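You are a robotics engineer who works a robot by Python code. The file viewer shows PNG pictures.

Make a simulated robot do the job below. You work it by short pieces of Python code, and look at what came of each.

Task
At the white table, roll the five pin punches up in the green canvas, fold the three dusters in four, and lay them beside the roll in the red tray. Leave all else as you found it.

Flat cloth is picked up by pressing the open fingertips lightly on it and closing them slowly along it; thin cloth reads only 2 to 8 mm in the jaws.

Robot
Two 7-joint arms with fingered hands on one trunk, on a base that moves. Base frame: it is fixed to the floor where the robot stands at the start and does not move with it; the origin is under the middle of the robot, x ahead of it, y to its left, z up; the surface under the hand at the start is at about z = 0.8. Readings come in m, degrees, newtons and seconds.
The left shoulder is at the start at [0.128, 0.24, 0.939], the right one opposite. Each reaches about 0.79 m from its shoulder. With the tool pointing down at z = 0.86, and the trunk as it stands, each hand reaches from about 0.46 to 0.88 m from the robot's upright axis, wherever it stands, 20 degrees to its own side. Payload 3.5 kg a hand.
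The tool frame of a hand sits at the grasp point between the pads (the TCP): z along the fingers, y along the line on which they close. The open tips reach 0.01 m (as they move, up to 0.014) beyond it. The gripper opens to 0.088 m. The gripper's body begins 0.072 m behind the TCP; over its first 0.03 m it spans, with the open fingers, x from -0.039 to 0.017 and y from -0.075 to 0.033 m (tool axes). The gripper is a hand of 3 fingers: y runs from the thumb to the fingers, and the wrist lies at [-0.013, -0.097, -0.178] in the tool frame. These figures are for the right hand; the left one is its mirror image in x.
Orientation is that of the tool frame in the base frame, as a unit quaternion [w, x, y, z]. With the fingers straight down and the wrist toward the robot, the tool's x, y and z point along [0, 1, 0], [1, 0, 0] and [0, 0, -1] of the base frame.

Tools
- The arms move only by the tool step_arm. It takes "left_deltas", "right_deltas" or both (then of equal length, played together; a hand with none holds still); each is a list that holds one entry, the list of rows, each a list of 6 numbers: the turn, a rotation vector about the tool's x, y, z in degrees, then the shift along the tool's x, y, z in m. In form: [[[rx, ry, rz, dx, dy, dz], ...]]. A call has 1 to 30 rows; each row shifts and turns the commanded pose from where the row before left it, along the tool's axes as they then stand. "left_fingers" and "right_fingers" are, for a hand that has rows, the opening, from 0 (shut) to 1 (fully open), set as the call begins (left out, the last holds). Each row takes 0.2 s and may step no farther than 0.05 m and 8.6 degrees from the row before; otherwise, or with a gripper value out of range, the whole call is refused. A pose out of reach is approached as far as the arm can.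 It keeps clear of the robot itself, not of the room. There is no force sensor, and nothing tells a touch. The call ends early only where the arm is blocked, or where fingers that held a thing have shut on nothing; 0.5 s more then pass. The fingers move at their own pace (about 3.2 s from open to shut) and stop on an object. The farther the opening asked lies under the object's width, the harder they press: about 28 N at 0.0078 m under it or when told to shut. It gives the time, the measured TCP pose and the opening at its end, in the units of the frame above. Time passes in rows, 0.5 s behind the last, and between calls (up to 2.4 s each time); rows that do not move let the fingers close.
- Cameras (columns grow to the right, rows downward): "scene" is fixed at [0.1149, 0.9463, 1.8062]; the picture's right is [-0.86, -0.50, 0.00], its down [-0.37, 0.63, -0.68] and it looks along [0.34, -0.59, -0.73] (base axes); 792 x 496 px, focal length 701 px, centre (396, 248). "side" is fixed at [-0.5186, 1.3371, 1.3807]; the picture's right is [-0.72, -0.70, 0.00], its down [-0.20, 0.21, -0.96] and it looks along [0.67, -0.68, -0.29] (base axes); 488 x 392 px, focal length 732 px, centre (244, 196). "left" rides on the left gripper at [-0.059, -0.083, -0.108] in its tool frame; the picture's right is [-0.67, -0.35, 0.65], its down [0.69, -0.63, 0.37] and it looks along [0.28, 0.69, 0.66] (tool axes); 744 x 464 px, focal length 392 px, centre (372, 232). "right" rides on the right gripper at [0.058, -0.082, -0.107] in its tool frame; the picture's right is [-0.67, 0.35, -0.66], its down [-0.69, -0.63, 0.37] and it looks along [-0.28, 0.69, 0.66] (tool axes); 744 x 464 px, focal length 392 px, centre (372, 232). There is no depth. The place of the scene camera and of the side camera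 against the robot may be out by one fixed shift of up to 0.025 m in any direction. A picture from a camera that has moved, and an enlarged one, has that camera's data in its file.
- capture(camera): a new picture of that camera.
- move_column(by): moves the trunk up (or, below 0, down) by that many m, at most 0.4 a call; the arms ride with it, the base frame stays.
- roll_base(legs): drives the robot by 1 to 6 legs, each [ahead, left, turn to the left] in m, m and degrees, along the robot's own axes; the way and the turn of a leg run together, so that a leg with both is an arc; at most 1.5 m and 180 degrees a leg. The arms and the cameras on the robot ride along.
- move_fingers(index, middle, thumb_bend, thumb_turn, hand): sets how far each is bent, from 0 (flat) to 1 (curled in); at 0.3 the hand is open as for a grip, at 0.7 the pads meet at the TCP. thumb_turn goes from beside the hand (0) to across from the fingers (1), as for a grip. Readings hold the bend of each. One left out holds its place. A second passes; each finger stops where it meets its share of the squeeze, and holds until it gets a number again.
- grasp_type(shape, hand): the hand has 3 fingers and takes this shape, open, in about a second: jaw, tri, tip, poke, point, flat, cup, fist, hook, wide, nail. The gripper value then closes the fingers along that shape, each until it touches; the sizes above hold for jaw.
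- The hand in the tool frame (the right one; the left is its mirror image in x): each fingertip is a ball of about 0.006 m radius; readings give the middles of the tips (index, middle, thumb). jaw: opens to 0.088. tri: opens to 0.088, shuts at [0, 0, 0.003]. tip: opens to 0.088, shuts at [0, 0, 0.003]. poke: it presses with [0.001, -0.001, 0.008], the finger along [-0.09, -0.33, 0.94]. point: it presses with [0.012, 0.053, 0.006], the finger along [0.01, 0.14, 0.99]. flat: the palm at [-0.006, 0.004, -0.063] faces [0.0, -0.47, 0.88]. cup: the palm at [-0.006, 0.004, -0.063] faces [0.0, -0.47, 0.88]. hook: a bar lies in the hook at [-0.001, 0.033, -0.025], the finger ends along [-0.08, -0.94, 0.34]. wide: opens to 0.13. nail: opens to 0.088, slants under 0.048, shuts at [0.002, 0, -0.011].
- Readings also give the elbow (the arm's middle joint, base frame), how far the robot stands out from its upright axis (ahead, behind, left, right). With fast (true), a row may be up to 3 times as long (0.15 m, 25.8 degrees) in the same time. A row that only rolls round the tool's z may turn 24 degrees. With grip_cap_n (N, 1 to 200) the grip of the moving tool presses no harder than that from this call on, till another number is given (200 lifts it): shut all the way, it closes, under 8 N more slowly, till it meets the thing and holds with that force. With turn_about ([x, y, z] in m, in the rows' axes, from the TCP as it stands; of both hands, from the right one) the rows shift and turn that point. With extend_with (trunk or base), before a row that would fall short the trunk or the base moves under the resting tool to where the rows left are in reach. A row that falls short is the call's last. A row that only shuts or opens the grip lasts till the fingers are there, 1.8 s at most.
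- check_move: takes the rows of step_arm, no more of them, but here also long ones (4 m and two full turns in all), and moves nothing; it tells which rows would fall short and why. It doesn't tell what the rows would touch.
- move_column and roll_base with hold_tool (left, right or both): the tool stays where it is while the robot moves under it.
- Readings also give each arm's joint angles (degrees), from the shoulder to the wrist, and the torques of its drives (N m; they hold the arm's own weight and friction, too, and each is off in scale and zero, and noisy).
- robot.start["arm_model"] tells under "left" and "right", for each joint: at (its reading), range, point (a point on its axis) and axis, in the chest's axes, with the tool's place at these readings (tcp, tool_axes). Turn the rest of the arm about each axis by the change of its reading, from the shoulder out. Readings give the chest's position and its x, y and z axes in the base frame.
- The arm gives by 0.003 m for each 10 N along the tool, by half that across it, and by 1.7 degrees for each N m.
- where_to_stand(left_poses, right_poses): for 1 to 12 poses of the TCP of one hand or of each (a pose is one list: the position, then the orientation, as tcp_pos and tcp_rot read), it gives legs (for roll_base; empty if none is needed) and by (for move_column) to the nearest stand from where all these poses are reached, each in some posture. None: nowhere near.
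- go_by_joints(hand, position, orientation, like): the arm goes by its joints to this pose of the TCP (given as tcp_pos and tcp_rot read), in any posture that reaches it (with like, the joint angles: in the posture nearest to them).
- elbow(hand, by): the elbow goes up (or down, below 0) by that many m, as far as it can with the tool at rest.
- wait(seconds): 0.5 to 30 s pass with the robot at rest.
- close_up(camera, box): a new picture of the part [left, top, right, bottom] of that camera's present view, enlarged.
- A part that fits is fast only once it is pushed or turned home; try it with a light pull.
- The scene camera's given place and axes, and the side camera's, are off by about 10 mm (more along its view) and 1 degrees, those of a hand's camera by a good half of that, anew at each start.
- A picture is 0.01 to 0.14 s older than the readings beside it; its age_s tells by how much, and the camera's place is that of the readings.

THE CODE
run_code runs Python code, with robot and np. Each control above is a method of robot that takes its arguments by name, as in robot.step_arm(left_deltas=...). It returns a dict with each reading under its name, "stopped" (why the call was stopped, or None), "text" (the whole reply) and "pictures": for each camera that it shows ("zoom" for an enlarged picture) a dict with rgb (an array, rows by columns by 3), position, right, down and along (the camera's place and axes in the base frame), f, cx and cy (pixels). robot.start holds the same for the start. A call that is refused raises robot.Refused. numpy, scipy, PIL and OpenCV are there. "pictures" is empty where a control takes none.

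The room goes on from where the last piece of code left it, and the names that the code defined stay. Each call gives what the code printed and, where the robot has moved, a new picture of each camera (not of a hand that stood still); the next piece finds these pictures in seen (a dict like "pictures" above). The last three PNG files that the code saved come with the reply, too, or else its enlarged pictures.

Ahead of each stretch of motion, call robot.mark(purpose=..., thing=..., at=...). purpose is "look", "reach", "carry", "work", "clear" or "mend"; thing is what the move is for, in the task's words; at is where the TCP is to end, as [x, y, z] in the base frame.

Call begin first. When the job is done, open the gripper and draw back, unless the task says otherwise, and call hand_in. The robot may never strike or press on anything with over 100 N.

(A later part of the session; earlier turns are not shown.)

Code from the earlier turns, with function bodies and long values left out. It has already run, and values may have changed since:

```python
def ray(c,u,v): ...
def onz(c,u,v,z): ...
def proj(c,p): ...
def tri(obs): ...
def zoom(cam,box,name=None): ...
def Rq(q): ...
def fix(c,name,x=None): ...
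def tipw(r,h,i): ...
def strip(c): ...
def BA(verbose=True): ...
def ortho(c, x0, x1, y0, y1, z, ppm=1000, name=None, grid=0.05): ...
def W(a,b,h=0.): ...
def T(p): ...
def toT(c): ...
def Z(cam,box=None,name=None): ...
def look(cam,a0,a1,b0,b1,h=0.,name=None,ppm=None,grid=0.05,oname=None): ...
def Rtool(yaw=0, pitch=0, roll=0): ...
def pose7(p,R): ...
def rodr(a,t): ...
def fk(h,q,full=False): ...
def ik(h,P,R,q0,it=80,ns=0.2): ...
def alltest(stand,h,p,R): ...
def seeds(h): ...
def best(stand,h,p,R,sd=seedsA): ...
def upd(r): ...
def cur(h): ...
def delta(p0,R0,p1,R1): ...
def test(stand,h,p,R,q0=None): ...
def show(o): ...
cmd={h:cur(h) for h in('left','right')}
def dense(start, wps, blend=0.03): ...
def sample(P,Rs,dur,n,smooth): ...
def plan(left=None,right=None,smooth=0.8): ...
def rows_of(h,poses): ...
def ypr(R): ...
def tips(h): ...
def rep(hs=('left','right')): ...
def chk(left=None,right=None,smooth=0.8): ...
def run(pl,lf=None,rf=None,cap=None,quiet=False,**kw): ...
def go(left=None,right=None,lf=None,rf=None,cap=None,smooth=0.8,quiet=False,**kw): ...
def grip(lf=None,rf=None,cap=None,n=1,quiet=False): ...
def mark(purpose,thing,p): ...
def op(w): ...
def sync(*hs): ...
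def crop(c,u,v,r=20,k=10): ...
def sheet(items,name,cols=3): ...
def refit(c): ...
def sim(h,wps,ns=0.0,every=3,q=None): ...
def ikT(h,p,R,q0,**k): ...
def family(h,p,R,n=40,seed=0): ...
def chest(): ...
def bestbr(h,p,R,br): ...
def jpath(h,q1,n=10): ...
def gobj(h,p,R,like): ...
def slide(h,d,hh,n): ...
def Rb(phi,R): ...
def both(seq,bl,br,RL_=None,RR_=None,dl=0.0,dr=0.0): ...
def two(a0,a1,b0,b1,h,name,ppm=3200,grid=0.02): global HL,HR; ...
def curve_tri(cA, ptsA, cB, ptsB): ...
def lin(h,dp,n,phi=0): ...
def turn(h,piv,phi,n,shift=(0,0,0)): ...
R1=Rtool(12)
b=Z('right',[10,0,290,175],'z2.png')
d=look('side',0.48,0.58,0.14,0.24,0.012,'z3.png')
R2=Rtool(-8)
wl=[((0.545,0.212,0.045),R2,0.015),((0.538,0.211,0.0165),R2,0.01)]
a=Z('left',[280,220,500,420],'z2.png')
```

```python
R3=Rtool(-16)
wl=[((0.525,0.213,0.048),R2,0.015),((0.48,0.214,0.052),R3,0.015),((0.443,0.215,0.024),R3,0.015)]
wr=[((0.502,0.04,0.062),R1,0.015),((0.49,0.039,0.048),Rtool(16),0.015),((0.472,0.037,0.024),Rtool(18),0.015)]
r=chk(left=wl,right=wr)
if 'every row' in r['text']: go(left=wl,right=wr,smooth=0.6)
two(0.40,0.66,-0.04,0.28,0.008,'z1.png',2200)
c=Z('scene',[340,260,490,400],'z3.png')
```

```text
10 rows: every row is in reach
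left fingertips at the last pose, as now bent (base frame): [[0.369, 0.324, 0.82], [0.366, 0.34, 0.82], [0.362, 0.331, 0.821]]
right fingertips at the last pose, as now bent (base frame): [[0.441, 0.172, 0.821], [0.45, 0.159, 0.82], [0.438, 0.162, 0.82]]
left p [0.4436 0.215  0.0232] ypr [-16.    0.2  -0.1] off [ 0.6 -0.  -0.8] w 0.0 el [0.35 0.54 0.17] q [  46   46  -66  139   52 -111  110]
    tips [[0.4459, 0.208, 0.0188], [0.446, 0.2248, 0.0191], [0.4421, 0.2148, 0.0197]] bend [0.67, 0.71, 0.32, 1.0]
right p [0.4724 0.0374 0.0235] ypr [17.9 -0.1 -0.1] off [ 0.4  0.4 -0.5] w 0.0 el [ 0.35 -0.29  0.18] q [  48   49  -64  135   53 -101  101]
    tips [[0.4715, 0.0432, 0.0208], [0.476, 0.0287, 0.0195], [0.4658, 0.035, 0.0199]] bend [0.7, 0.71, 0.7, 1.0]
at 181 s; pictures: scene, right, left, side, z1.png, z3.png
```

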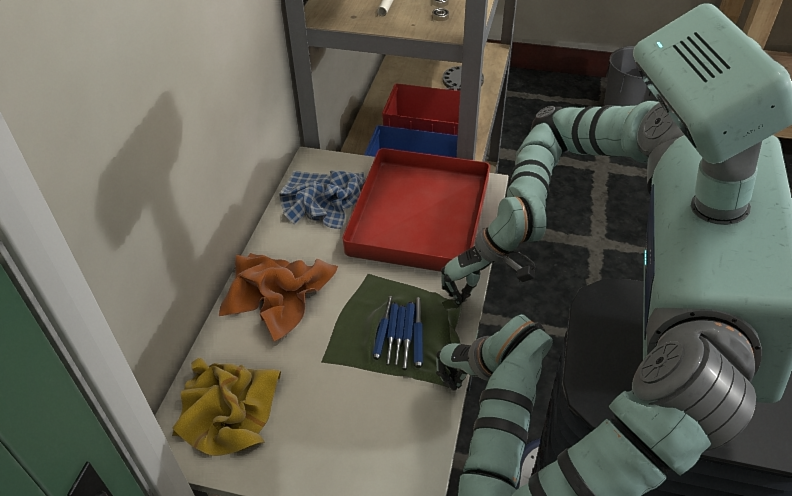

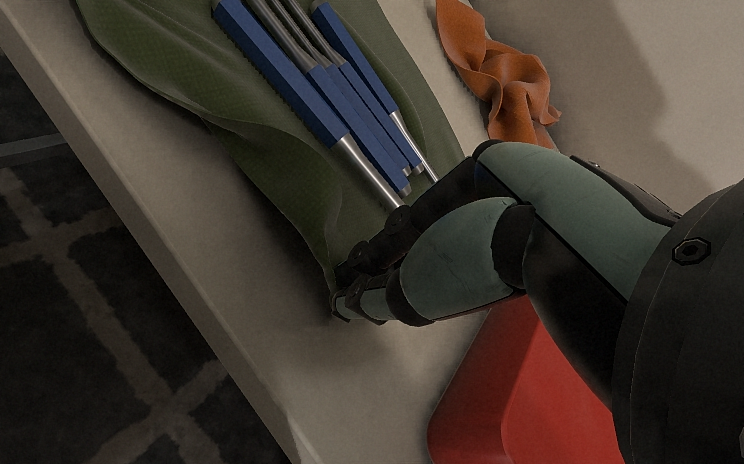

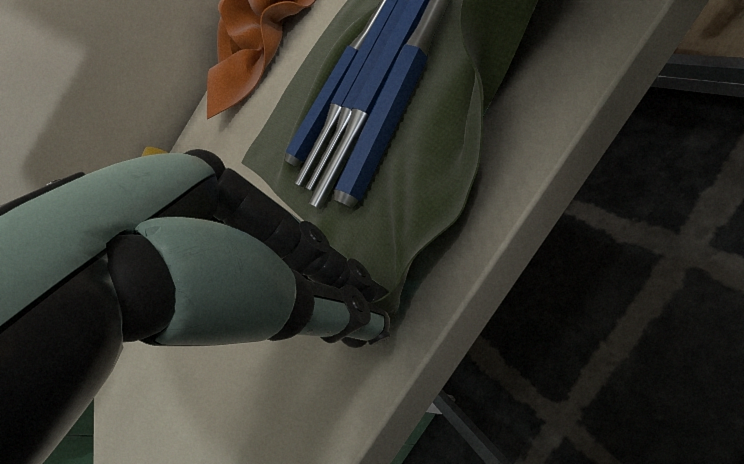

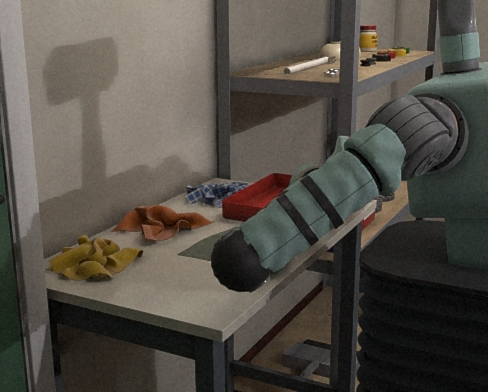

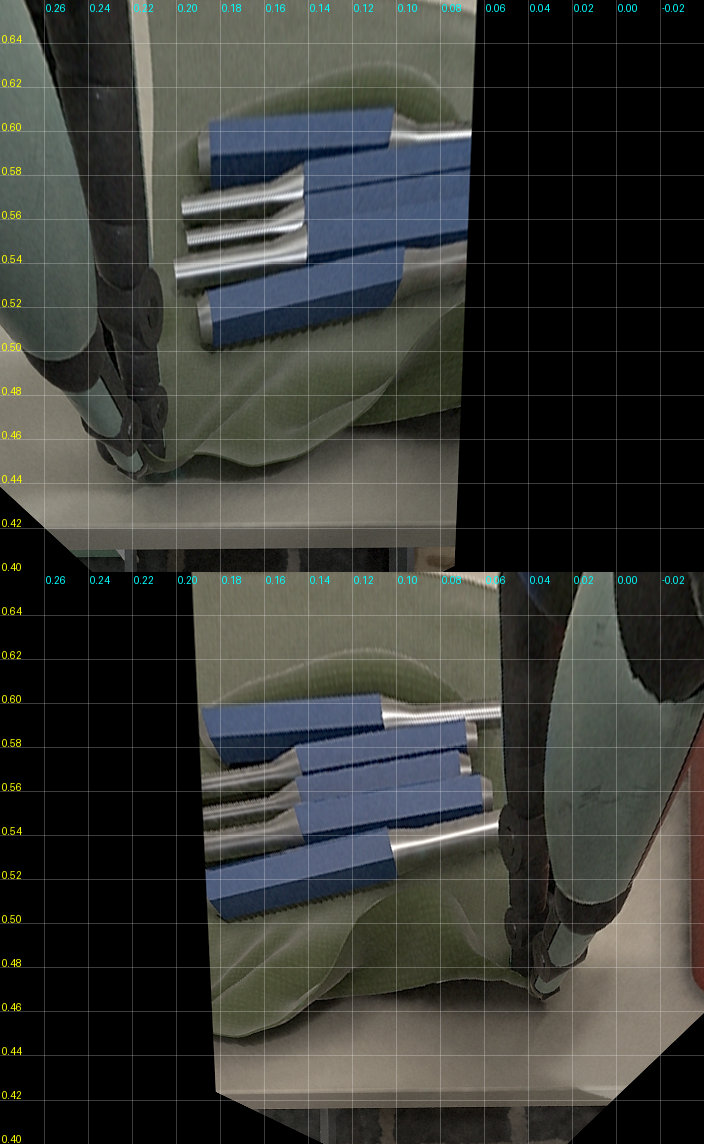

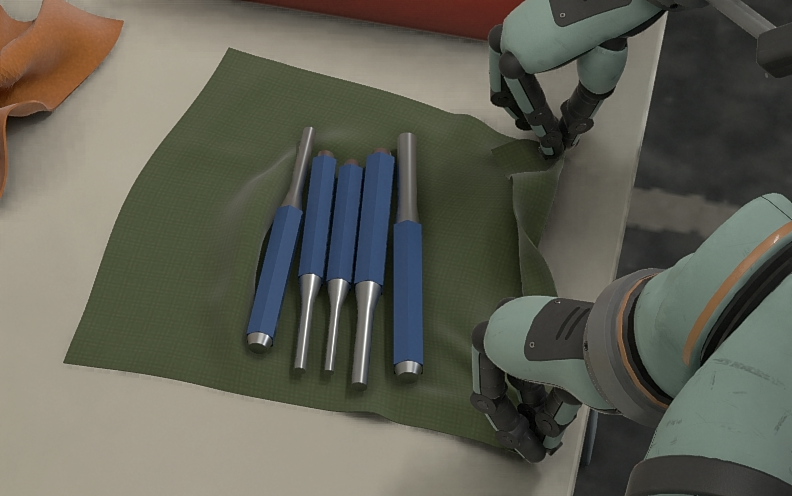

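```python
go(right=[((0.468,0.036,0.03),Rtool(18),0.004),((0.475,0.03,0.055),Rtool(18),0.012)],rf=op(0.026),smooth=0.4)
two(0.40,0.66,-0.04,0.28,0.008,'z1.png',2200)
c=Z('scene',[340,260,490,400],'z3.png')
```

```text
right p [0.4749 0.0297 0.055 ] ypr [17.9 -0.1 -0.1] off [-0.1 -0.3 -0. ] w 0.0243 el [ 0.36 -0.3   0.2 ] q [  52   52  -60  138   60 -104  103]
    tips [[0.4914, 0.0402, 0.0522], [0.4959, 0.0258, 0.0525], [0.4557, 0.0231, 0.052]] bend [0.58, 0.58, 0.6, 1.0]
at 183 s; pictures: scene, right, side, z1.png, z3.png
```

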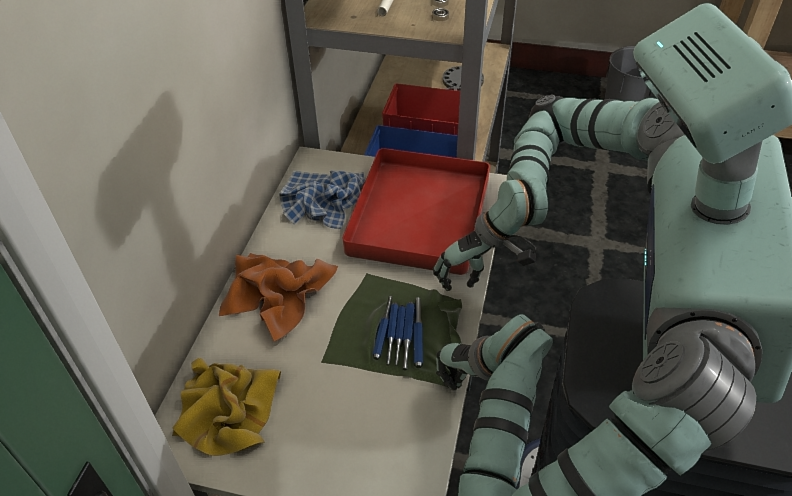

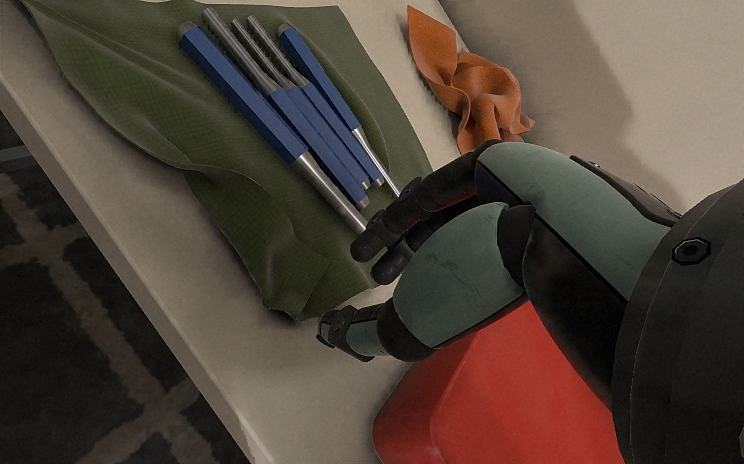

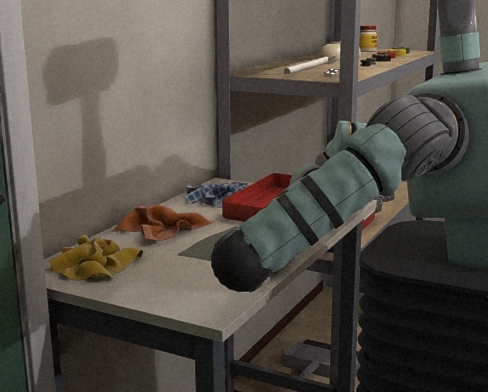

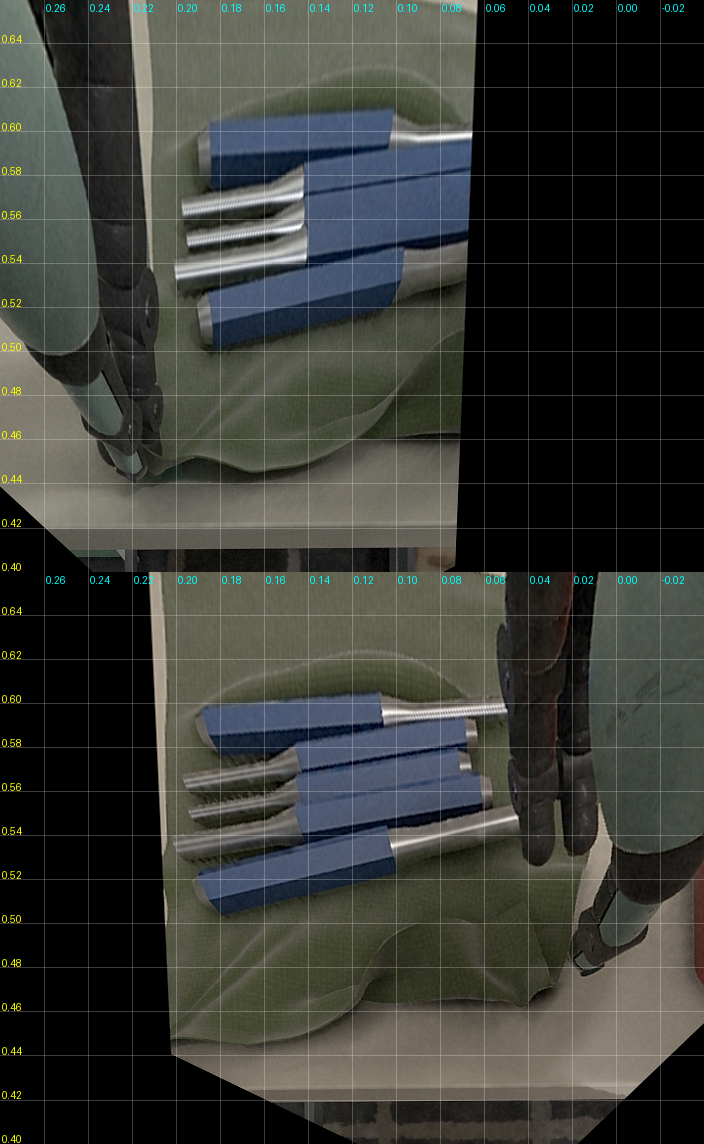

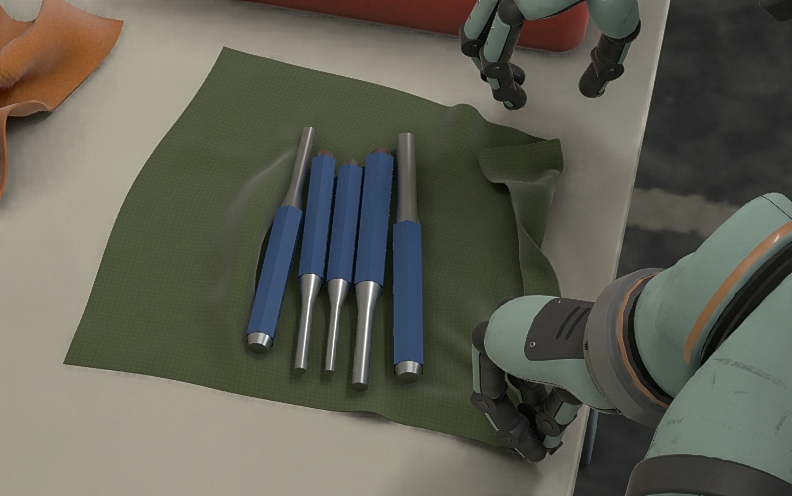

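```python
b=Z('right',[60,90,360,330],'z1.png');c=Z('scene',[410,290,480,370],'z2.png');a=Z('left',[380,0,600,300],'z3.png')
cs=look('scene',0.49,0.68,0.0,0.24,0.009)
```

```text
at 183 s; pictures: z1.png, z2.png, z3.png
```

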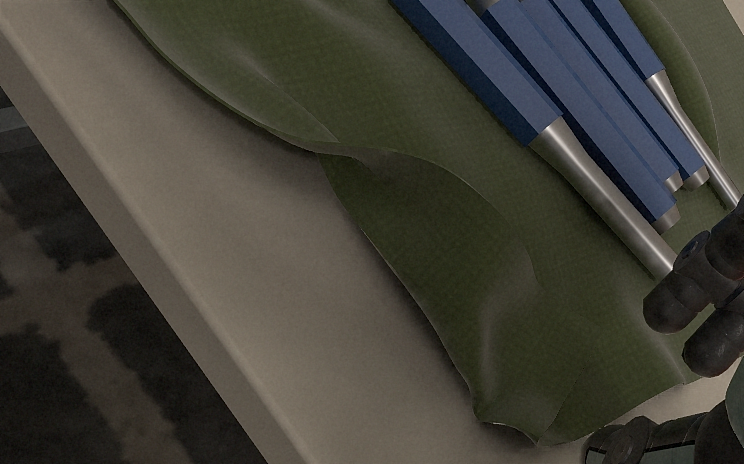

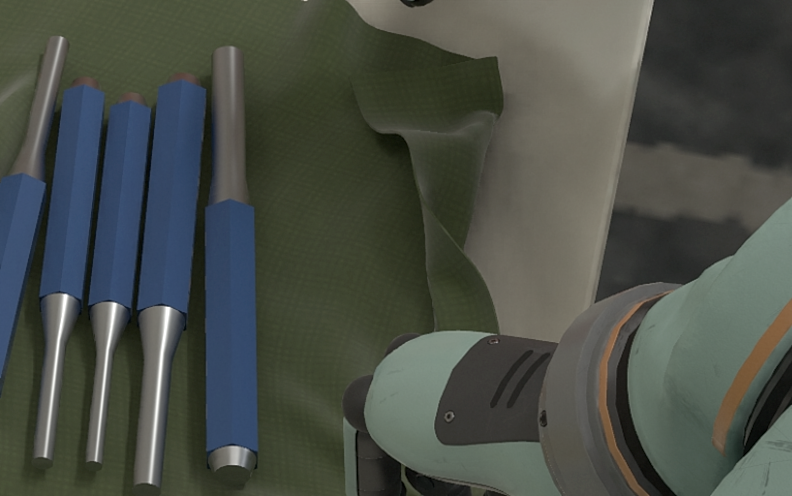

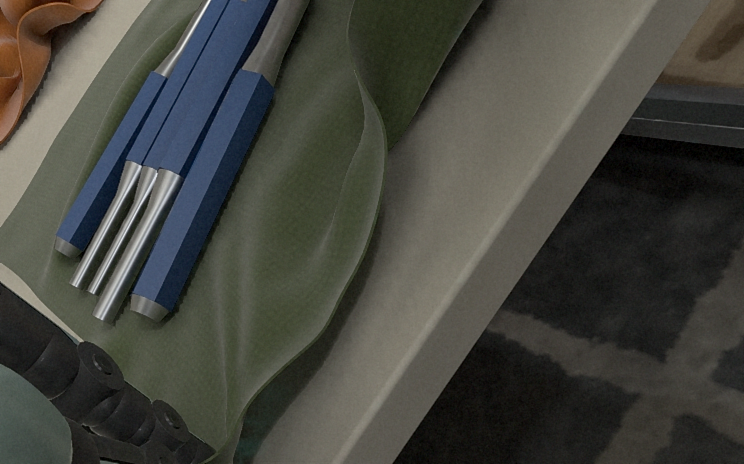

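```python
PB=[(115,5),(190,80),(270,130),(320,151),(360,151),(400,151),(450,172),(490,205),(525,250),(540,290)]
e=curve_tri(c,[(497,330),(485,285),(462,250),(440,225),(420,195),(412,160)],b,PB)
print();e=curve_tri(a,[(330,320),(370,240),(386,150),(375,105),(357,75),(348,35)],b,PB)
print('P1 shoulder',tri([(c,231,203),(b,545,133),(a,258,78)]))
print('P3 tip',tri([(c,147,488),(a,102,318)]),'P5',tri([(c,93,466),(a,92,292)]),'P4',tri([(c,43,462),(a,77,286)]),'P1 end',tri([(c,232,472),(a,146,313)]))
ortho(cs,0.49,0.68,0.0,0.24,0.009,4000,'z1.png',0.02)
```

```text
[0.4502 0.1294 0.0158] [0.0001 0.0001]
[0.4561 0.1169 0.0187] [0.0001 0.0001]
[0.4644 0.109  0.0224] [0. 0.]
[0.4718 0.1045 0.0261] [0. 0.]
[0.4793 0.0963 0.0274] [0.0001 0.0001]
[0.4837 0.0854 0.0285] [0.0001 0.0001]

[ 0.524   0.1495 -0.0857] [0.0001 0.0001]
[0.4499 0.1398 0.0079] [0.0002 0.0002]
[0.4358 0.13   0.0351] [0. 0.]
[0.4626 0.111  0.0198] [0. 0.]
[ 0.5267  0.073  -0.0231] [0. 0.]
[0.4762 0.0983 0.0286] [0. 0.]
P1 shoulder (array([0.5329, 0.0995, 0.0092]), array([0.0016, 0.0012, 0.0007]))
P3 tip (array([0.5347, 0.1993, 0.0082]), array([0.0003, 0.0003])) P5 (array([0.5513, 0.1947, 0.0074]), array([0.0002, 0.0002])) P4 (array([0.5651, 0.1966, 0.0069]), array([0.0001, 0.0001])) P1 end (array([0.5133, 0.1883, 0.0081]), array([0.0001, 0.0001]))
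at 183 s; pictures: z1.png
```

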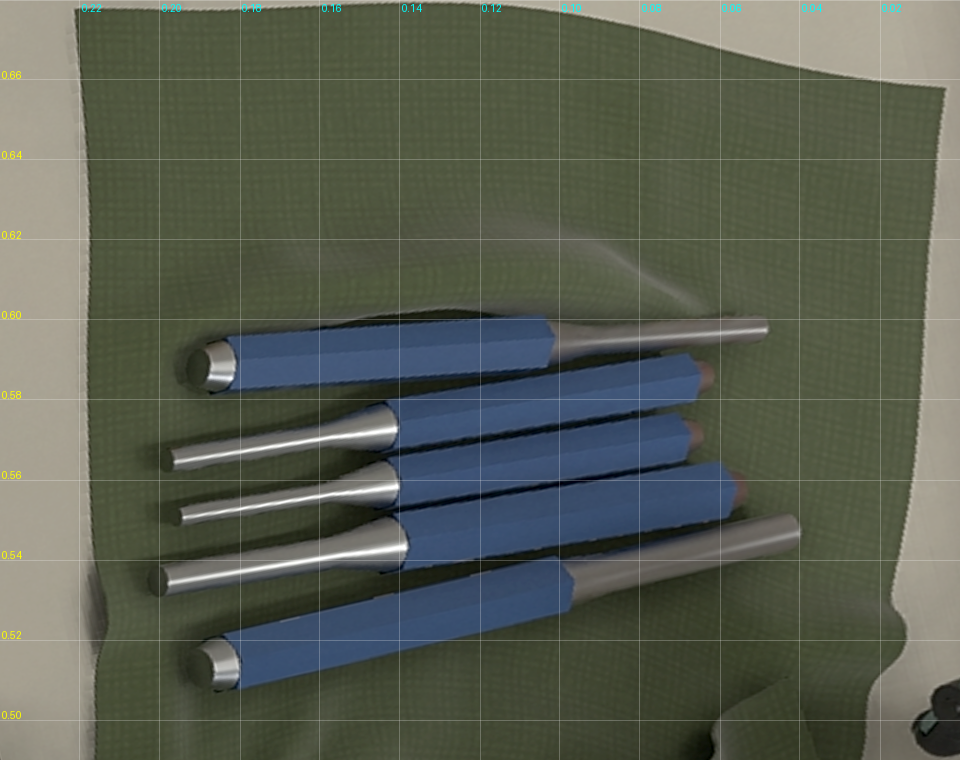

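```python
FL=Rtool(-90,-0.3,-18);R4=Rtool(28)
wl=[((0.443,0.217,0.03),R3,0.004),((0.46,0.22,0.06),Rtool(-22),0.025),((0.58,0.16,0.06),Rtool(-70,0,-12)),((0.614,0.125,0.04),FL,0.025)]
wr=[((0.474,0.035,0.055),Rtool(18),0.01),((0.472,0.045,0.056),Rtool(20),0.02),((0.467,0.10,0.052),R4,0.02),((0.465,0.111,0.04),R4,0.02)]
r=chk(left=wl,right=wr)
r2=chk(left=wl+[((0.603,0.125,0.01),FL)]*3,right=wr+[((0.465,0.111,0.015),R4),((0.515,0.115,0.1),Rb(-15,R4)),((0.575,0.115,0.112),Rb(-35,R4))])
if 'every row' in r['text']:
    go(left=wl,right=wr,lf=1,smooth=0.7)
    two(0.40,0.68,-0.02,0.26,0.008,'z1.png',2200)
```

```text
15 rows: every row is in reach
left fingertips at the last pose, as now bent (base frame): [[0.551, 0.286, 0.838], [0.562, 0.293, 0.834], [0.554, 0.294, 0.837]]
right fingertips at the last pose, as now bent (base frame): [[0.426, 0.253, 0.837], [0.436, 0.242, 0.837], [0.401, 0.222, 0.837]]
21 rows: every row is in reach
left fingertips at the last pose, as now bent (base frame): [[0.541, 0.283, 0.808], [0.551, 0.29, 0.804], [0.544, 0.291, 0.807]]
right fingertips at the last pose, as now bent (base frame): [[0.529, 0.287, 0.918], [0.538, 0.276, 0.922], [0.51, 0.258, 0.899]]
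left p [0.6139 0.1247 0.0397] ypr [-90.  -0. -18.] off [-0.1 -0.3 -0.3] w 0.0825 el [0.45 0.39 0.23] q [ 74  22 -55  54 129 -90 -22]
    tips [[0.6077, 0.0758, 0.0394], [0.6222, 0.0751, 0.0334], [0.6135, 0.1744, 0.0391]] bend [0.3, 0.3, 0.34, 0.97]
right p [0.4645 0.1105 0.0396] ypr [27.6 -0.2 -0.1] off [-0.5 -0.5 -0.4] w 0.0243 el [ 0.39 -0.23  0.18] q [  55   38  -66  131   58 -105   99]
    tips [[0.4789, 0.1237, 0.0367], [0.4858, 0.1103, 0.037], [0.4467, 0.1007, 0.0367]] bend [0.58, 0.58, 0.6, 1.0]
at 186 s; pictures: scene, right, left, side, z1.png
```

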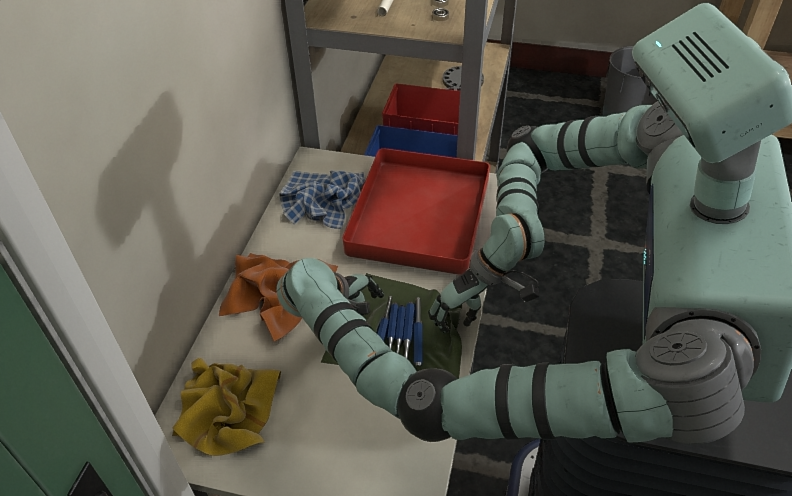

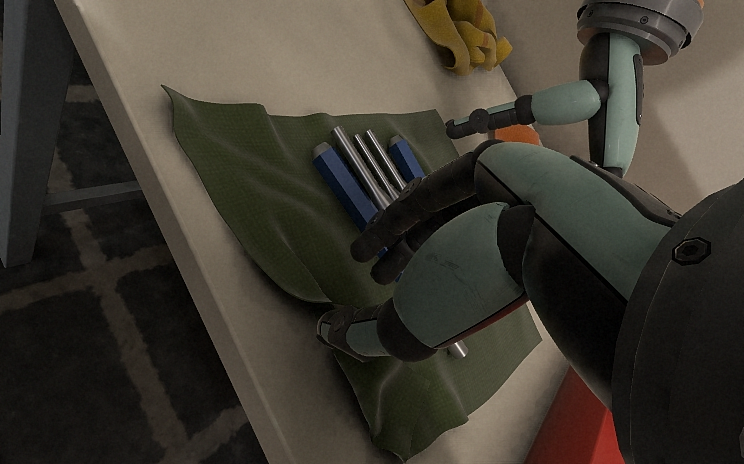

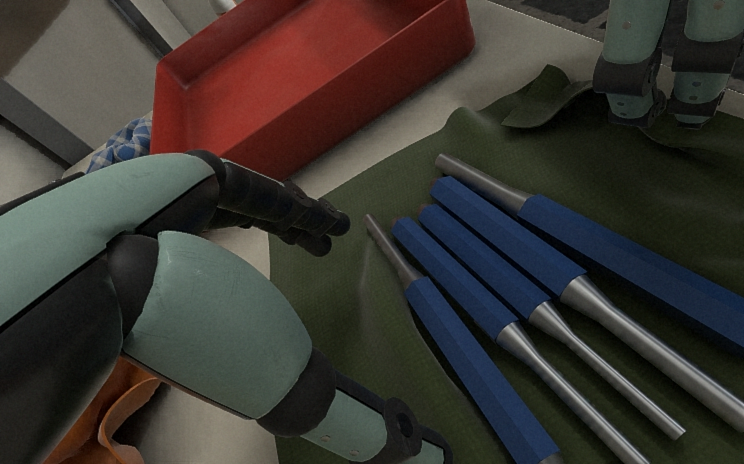

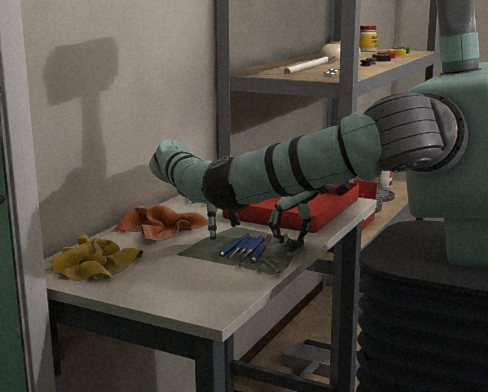

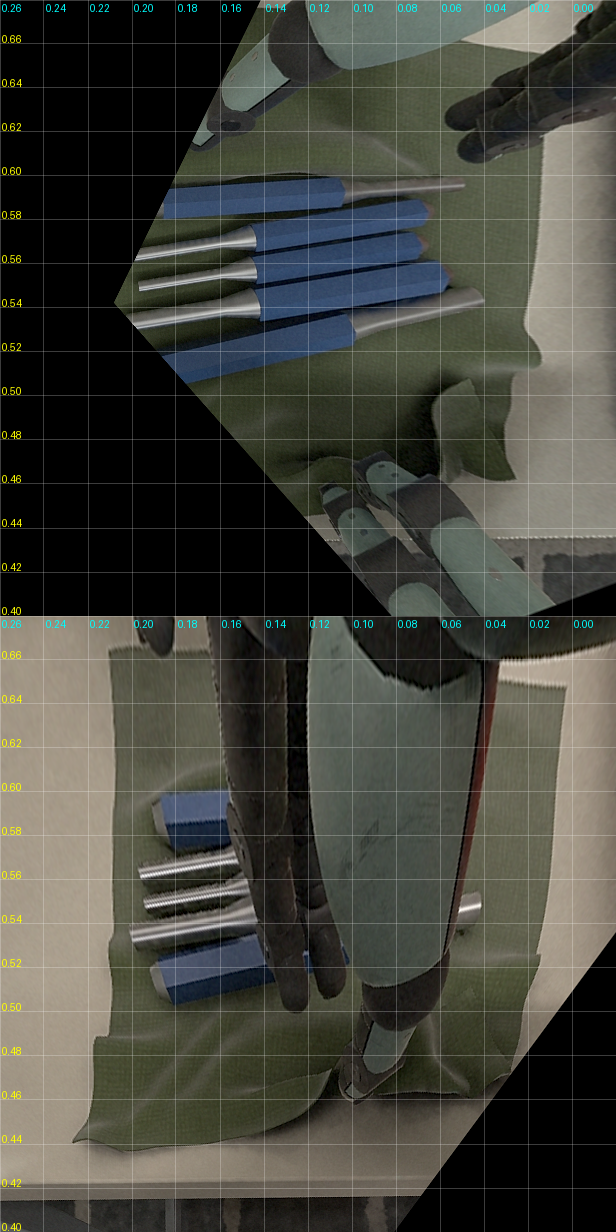

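```python
FL=Rtool(-90,2.4,-18)
wl=[((0.615,0.125,0.0145),FL,0.012),((0.604,0.125,0.0135),FL,0.005),((0.604,0.125,0.008),FL,0.005)]
wr=[((0.4645,0.111,0.026),R4,0.012),((0.4645,0.111,0.018),R4,0.005),((0.4645,0.111,0.0135),R4,0.005)]
go(left=wl,right=wr,smooth=0.3)
b=Z('right',[230,180,450,400],'z1.png')
grip(rf=0,cap=7)
b=Z('right',[230,180,450,400],'z2.png')
cs=look('scene',0.42,0.68,0.0,0.24,0.009,'z3.png')
```

```text
left p [0.6047 0.1252 0.0101] ypr [-89.8   2.7 -18.1] off [0.7 0.2 2.1] w 0.0825 el [0.44 0.4  0.21] q [ 69  22 -54  54 127 -87 -26]
    tips [[0.5998, 0.0752, 0.0122], [0.6132, 0.0753, 0.0061], [0.6042, 0.1748, 0.0072]] bend [0.3, 0.3, 0.34, 0.97]
right p [0.4638 0.1107 0.013 ] ypr [28.2 -0.3  0. ] off [-0.7 -0.3 -0.5] w 0.0243 el [ 0.37 -0.23  0.16] q [  52   37  -68  128   52 -100   95]
    tips [[0.4781, 0.124, 0.0101], [0.4851, 0.1107, 0.0104], [0.4461, 0.1008, 0.0101]] bend [0.58, 0.58, 0.6, 1.0]
right p [0.4638 0.1108 0.0132] ypr [28.2 -0.3  0. ] off [-0.7 -0.2 -0.3] w 0.0 el [ 0.37 -0.23  0.16] q [  52   37  -68  128   52 -100   95]
    tips [[0.4618, 0.1166, 0.0106], [0.4692, 0.1027, 0.0093], [0.4582, 0.107, 0.0093]] bend [0.71, 0.71, 0.7, 1.0]
at 190 s; pictures: scene, right, left, side, z1.png, z2.png, z3.png
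```

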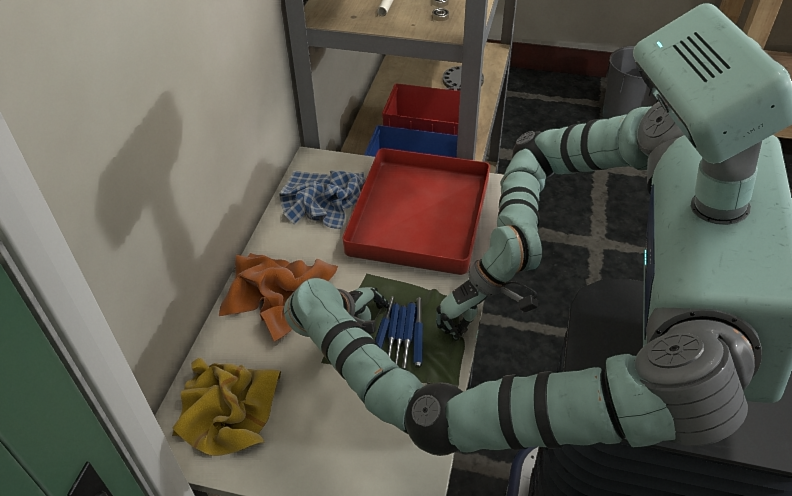

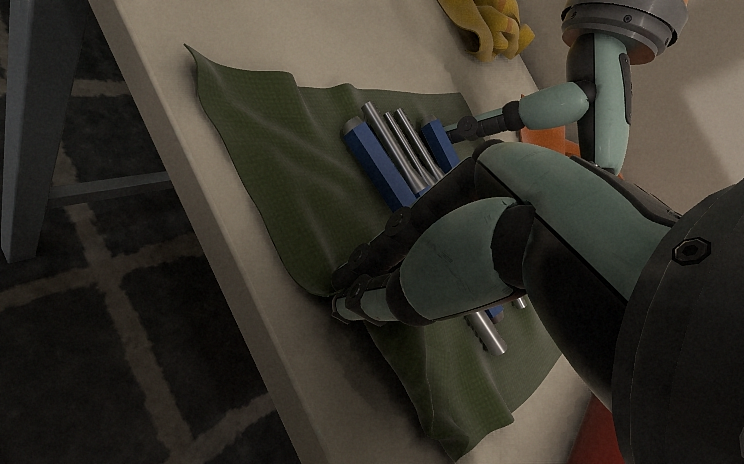

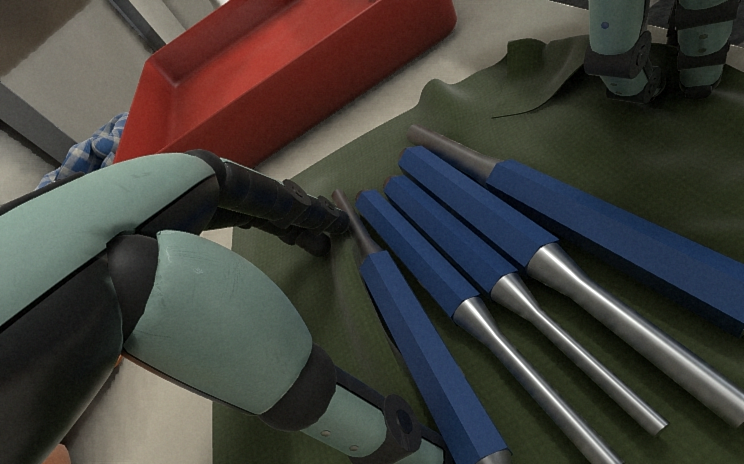

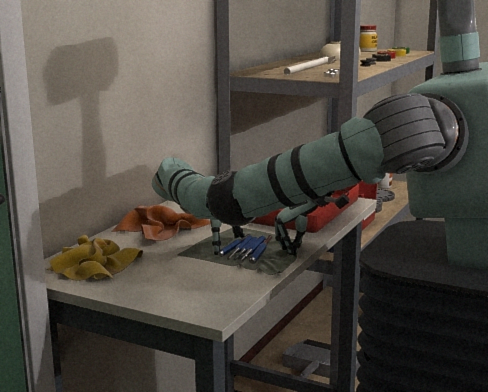

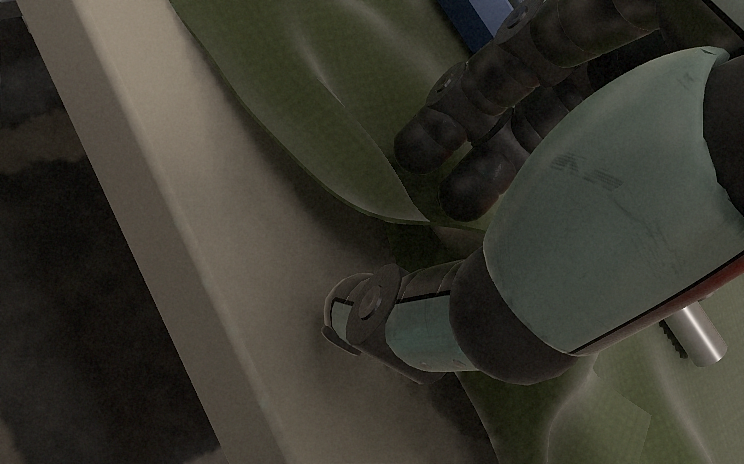

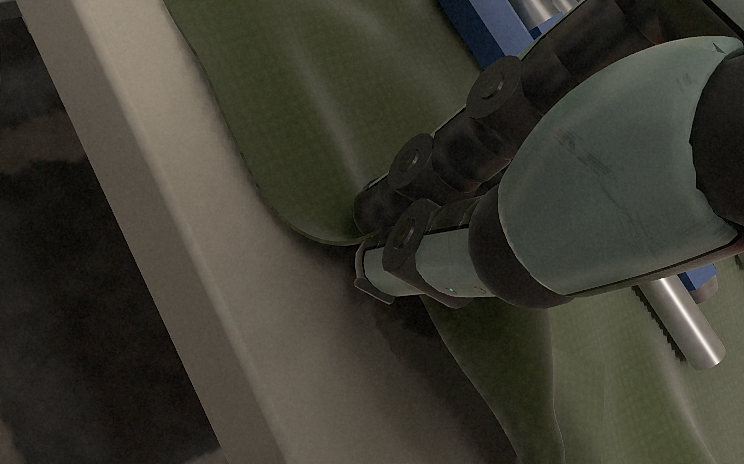

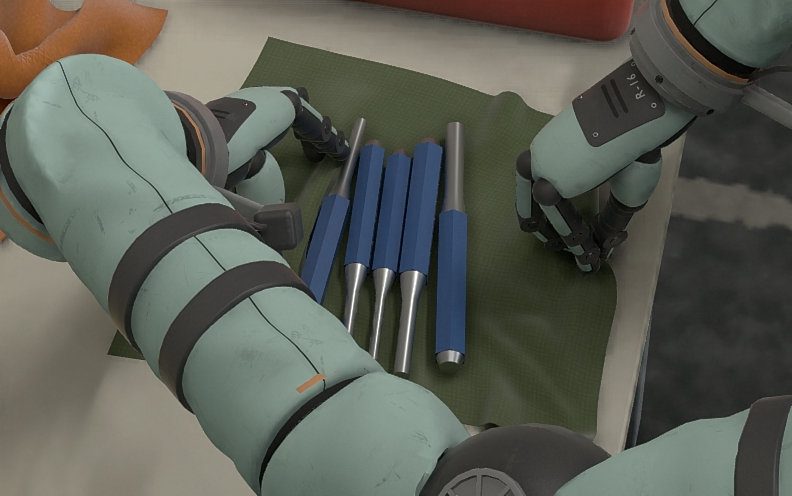

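```python
mark('work','pin punches',(0.58,0.12,0.09))
go(right=[((0.475,0.113,0.042),Rb(-3,R4),0.015),((0.513,0.118,0.068),Rb(-12,R4),0.012),((0.533,0.12,0.086),Rb(-20,R4),0.007)],smooth=0.5)
rep(['left'])
HL=Z('left',None,'z1.png');d=look('side',0.48,0.62,0.04,0.22,0.02,'z2.png');cs=look('scene',0.48,0.64,0.0,0.24,0.02,'z3.png')
```

```text
right p [0.5324 0.1201 0.0856] ypr [29.4 17.7 -9.9] off [-0.6  0.1 -0.4] w 0.0 el [ 0.4  -0.22  0.19] q [  59   37  -66  129   40 -103   94]
    tips [[0.5314, 0.126, 0.0825], [0.5387, 0.112, 0.0838], [0.5285, 0.1164, 0.08]] bend [0.71, 0.71, 0.7, 1.0]
left p [0.6046 0.1255 0.0101] ypr [-89.8   2.7 -18.1] off [0.6 0.5 2.1] w 0.0768 el [0.44 0.4  0.21] q [ 69  22 -54  55 127 -87 -26]
    tips [[0.5993, 0.0845, 0.0094], [0.6124, 0.0752, 0.0068], [0.6039, 0.1723, 0.0076]] bend [0.37, 0.3, 0.38, 0.97]
at 194 s; pictures: scene, right, side, z1.png, z2.png, z3.png
```

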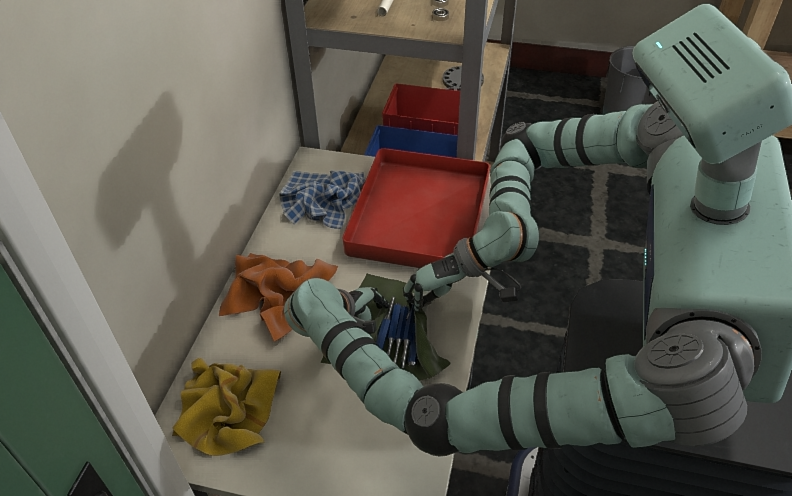

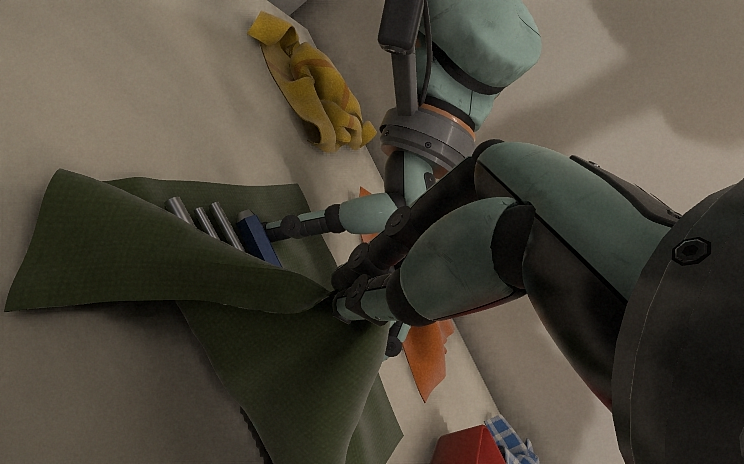

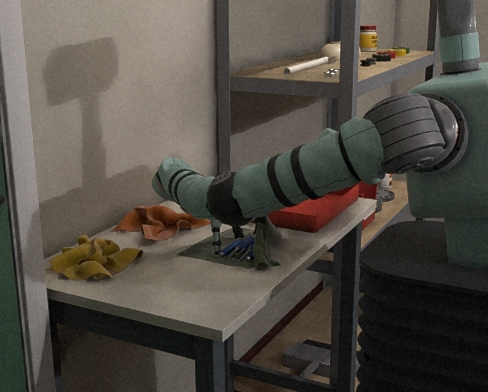

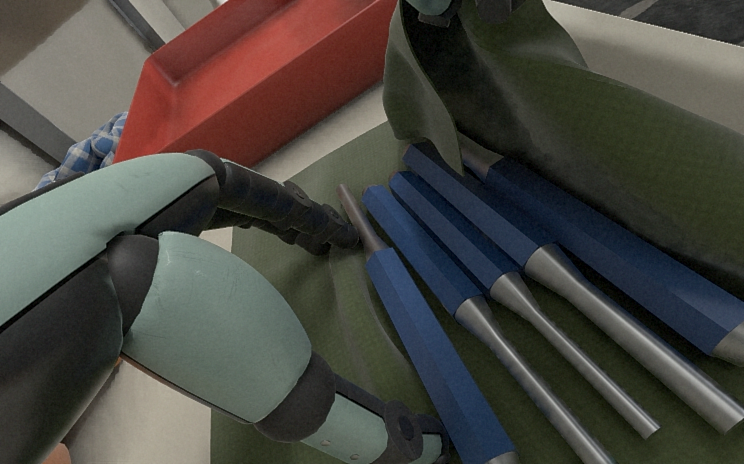

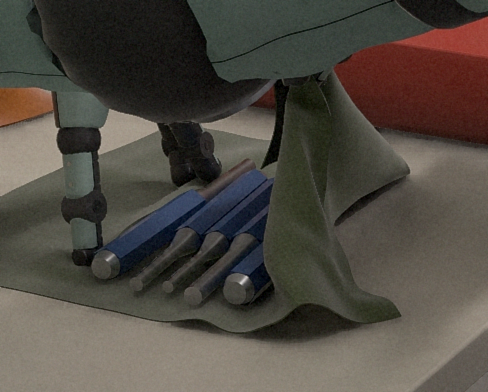

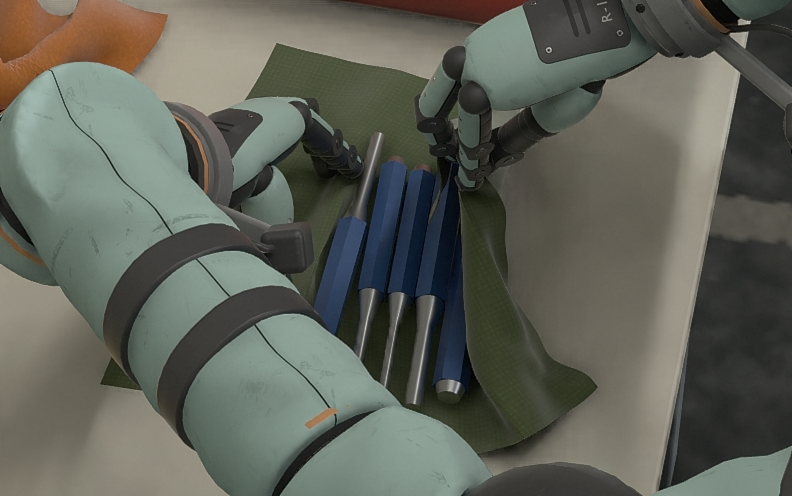

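```python
rep()
```

```text
left p [0.6046 0.1255 0.0101] ypr [-89.8   2.7 -18.1] off [0.6 0.5 2.1] w 0.0768 el [0.44 0.4  0.21] q [ 69  22 -54  55 127 -87 -26]
    tips [[0.5993, 0.0845, 0.0094], [0.6124, 0.0752, 0.0068], [0.6039, 0.1723, 0.0076]] bend [0.37, 0.3, 0.38, 0.97]
right p [0.5324 0.1201 0.0856] ypr [29.4 17.7 -9.9] off [-0.6  0.1 -0.4] w 0.0 el [ 0.4  -0.22  0.19] q [  59   37  -66  129   40 -103   94]
    tips [[0.5314, 0.126, 0.0825], [0.5387, 0.112, 0.0838], [0.5285, 0.1164, 0.08]] bend [0.71, 0.71, 0.7, 1.0]
at 194 s; pictures: none, as the robot has not moved
```

```python
look('scene',0.40,0.72,-0.02,0.27,0.0,'s.png')
look('side',0.42,0.70,-0.0,0.25,0.02,'d.png')
c=Z('left',None,'l.png')
```

```text
at 194 s; pictures: s.png, d.png, l.png
```

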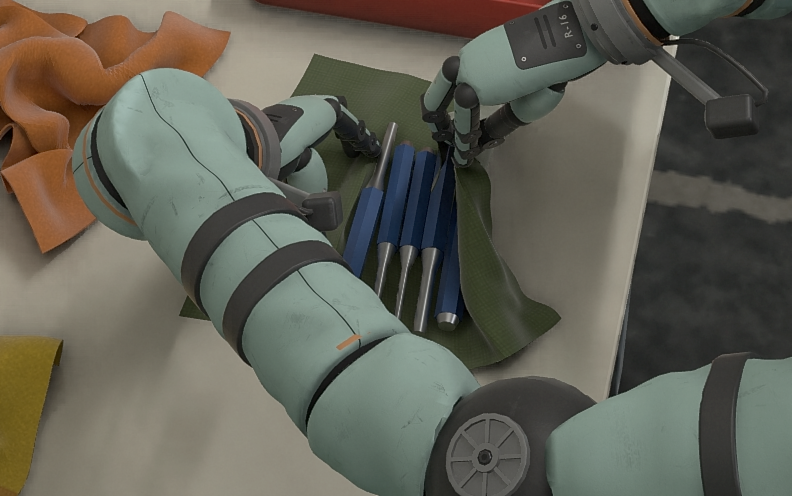

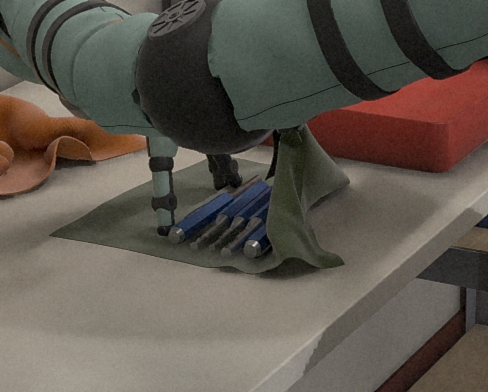

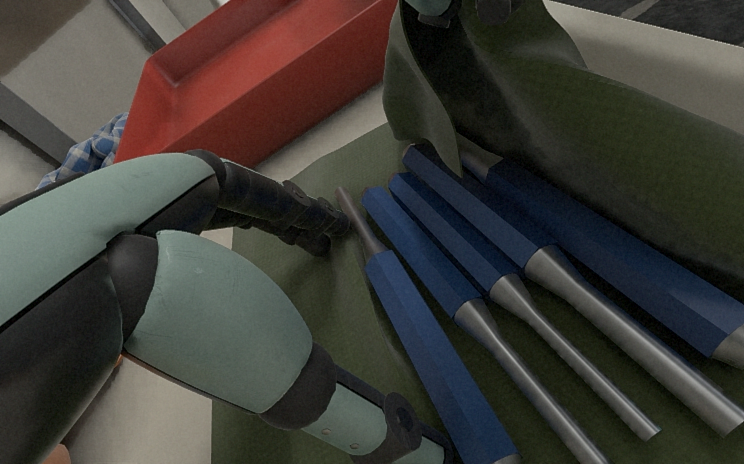

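```python
zs=look('scene',0.50,0.62,0.13,0.22,0.005,'s.png')
zd=look('side',0.50,0.62,0.10,0.22,0.005,'d.png')
```

```text
at 194 s; pictures: s.png, d.png
```

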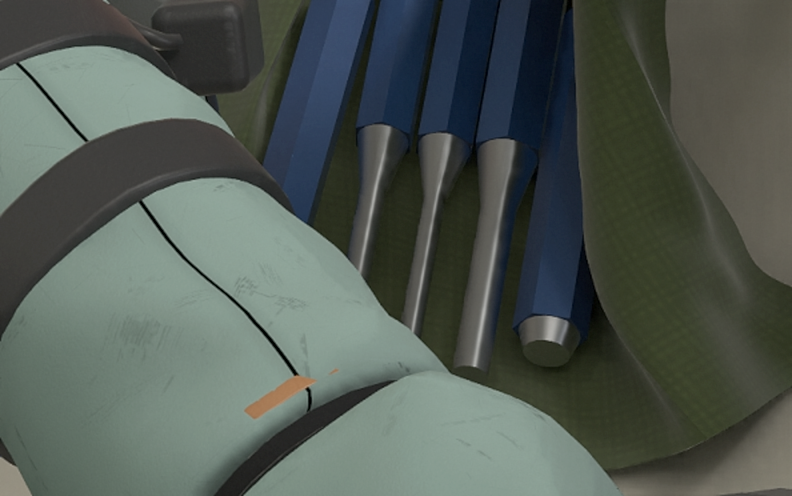

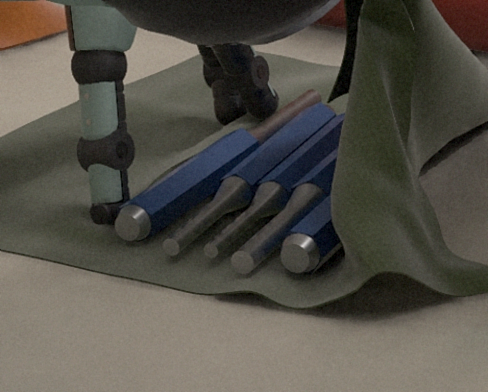

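```python
mark('work','green canvas',(0.555,0.12,0.094))
go(right=[((0.552,0.12,0.095),Rb(-25,R4),0.04)])
zs=look('scene',0.44,0.66,0.02,0.24,0.005,'s.png')
zd=look('side',0.48,0.64,0.06,0.22,0.01,'d.png')
c=Z('left',None,'l.png')
```

```text
right p [0.5519 0.1198 0.095 ] ypr [ 30.3  22.1 -12.6] off [-0.1 -0.2 -0. ] w 0.0 el [ 0.4  -0.22  0.2 ] q [  60   38  -68  127   34 -100   93]
    tips [[0.5513, 0.1256, 0.0918], [0.5584, 0.1116, 0.0938], [0.5485, 0.116, 0.0891]] bend [0.71, 0.71, 0.7, 1.0]
at 197 s; pictures: scene, right, left, side, s.png, d.png, l.png
```

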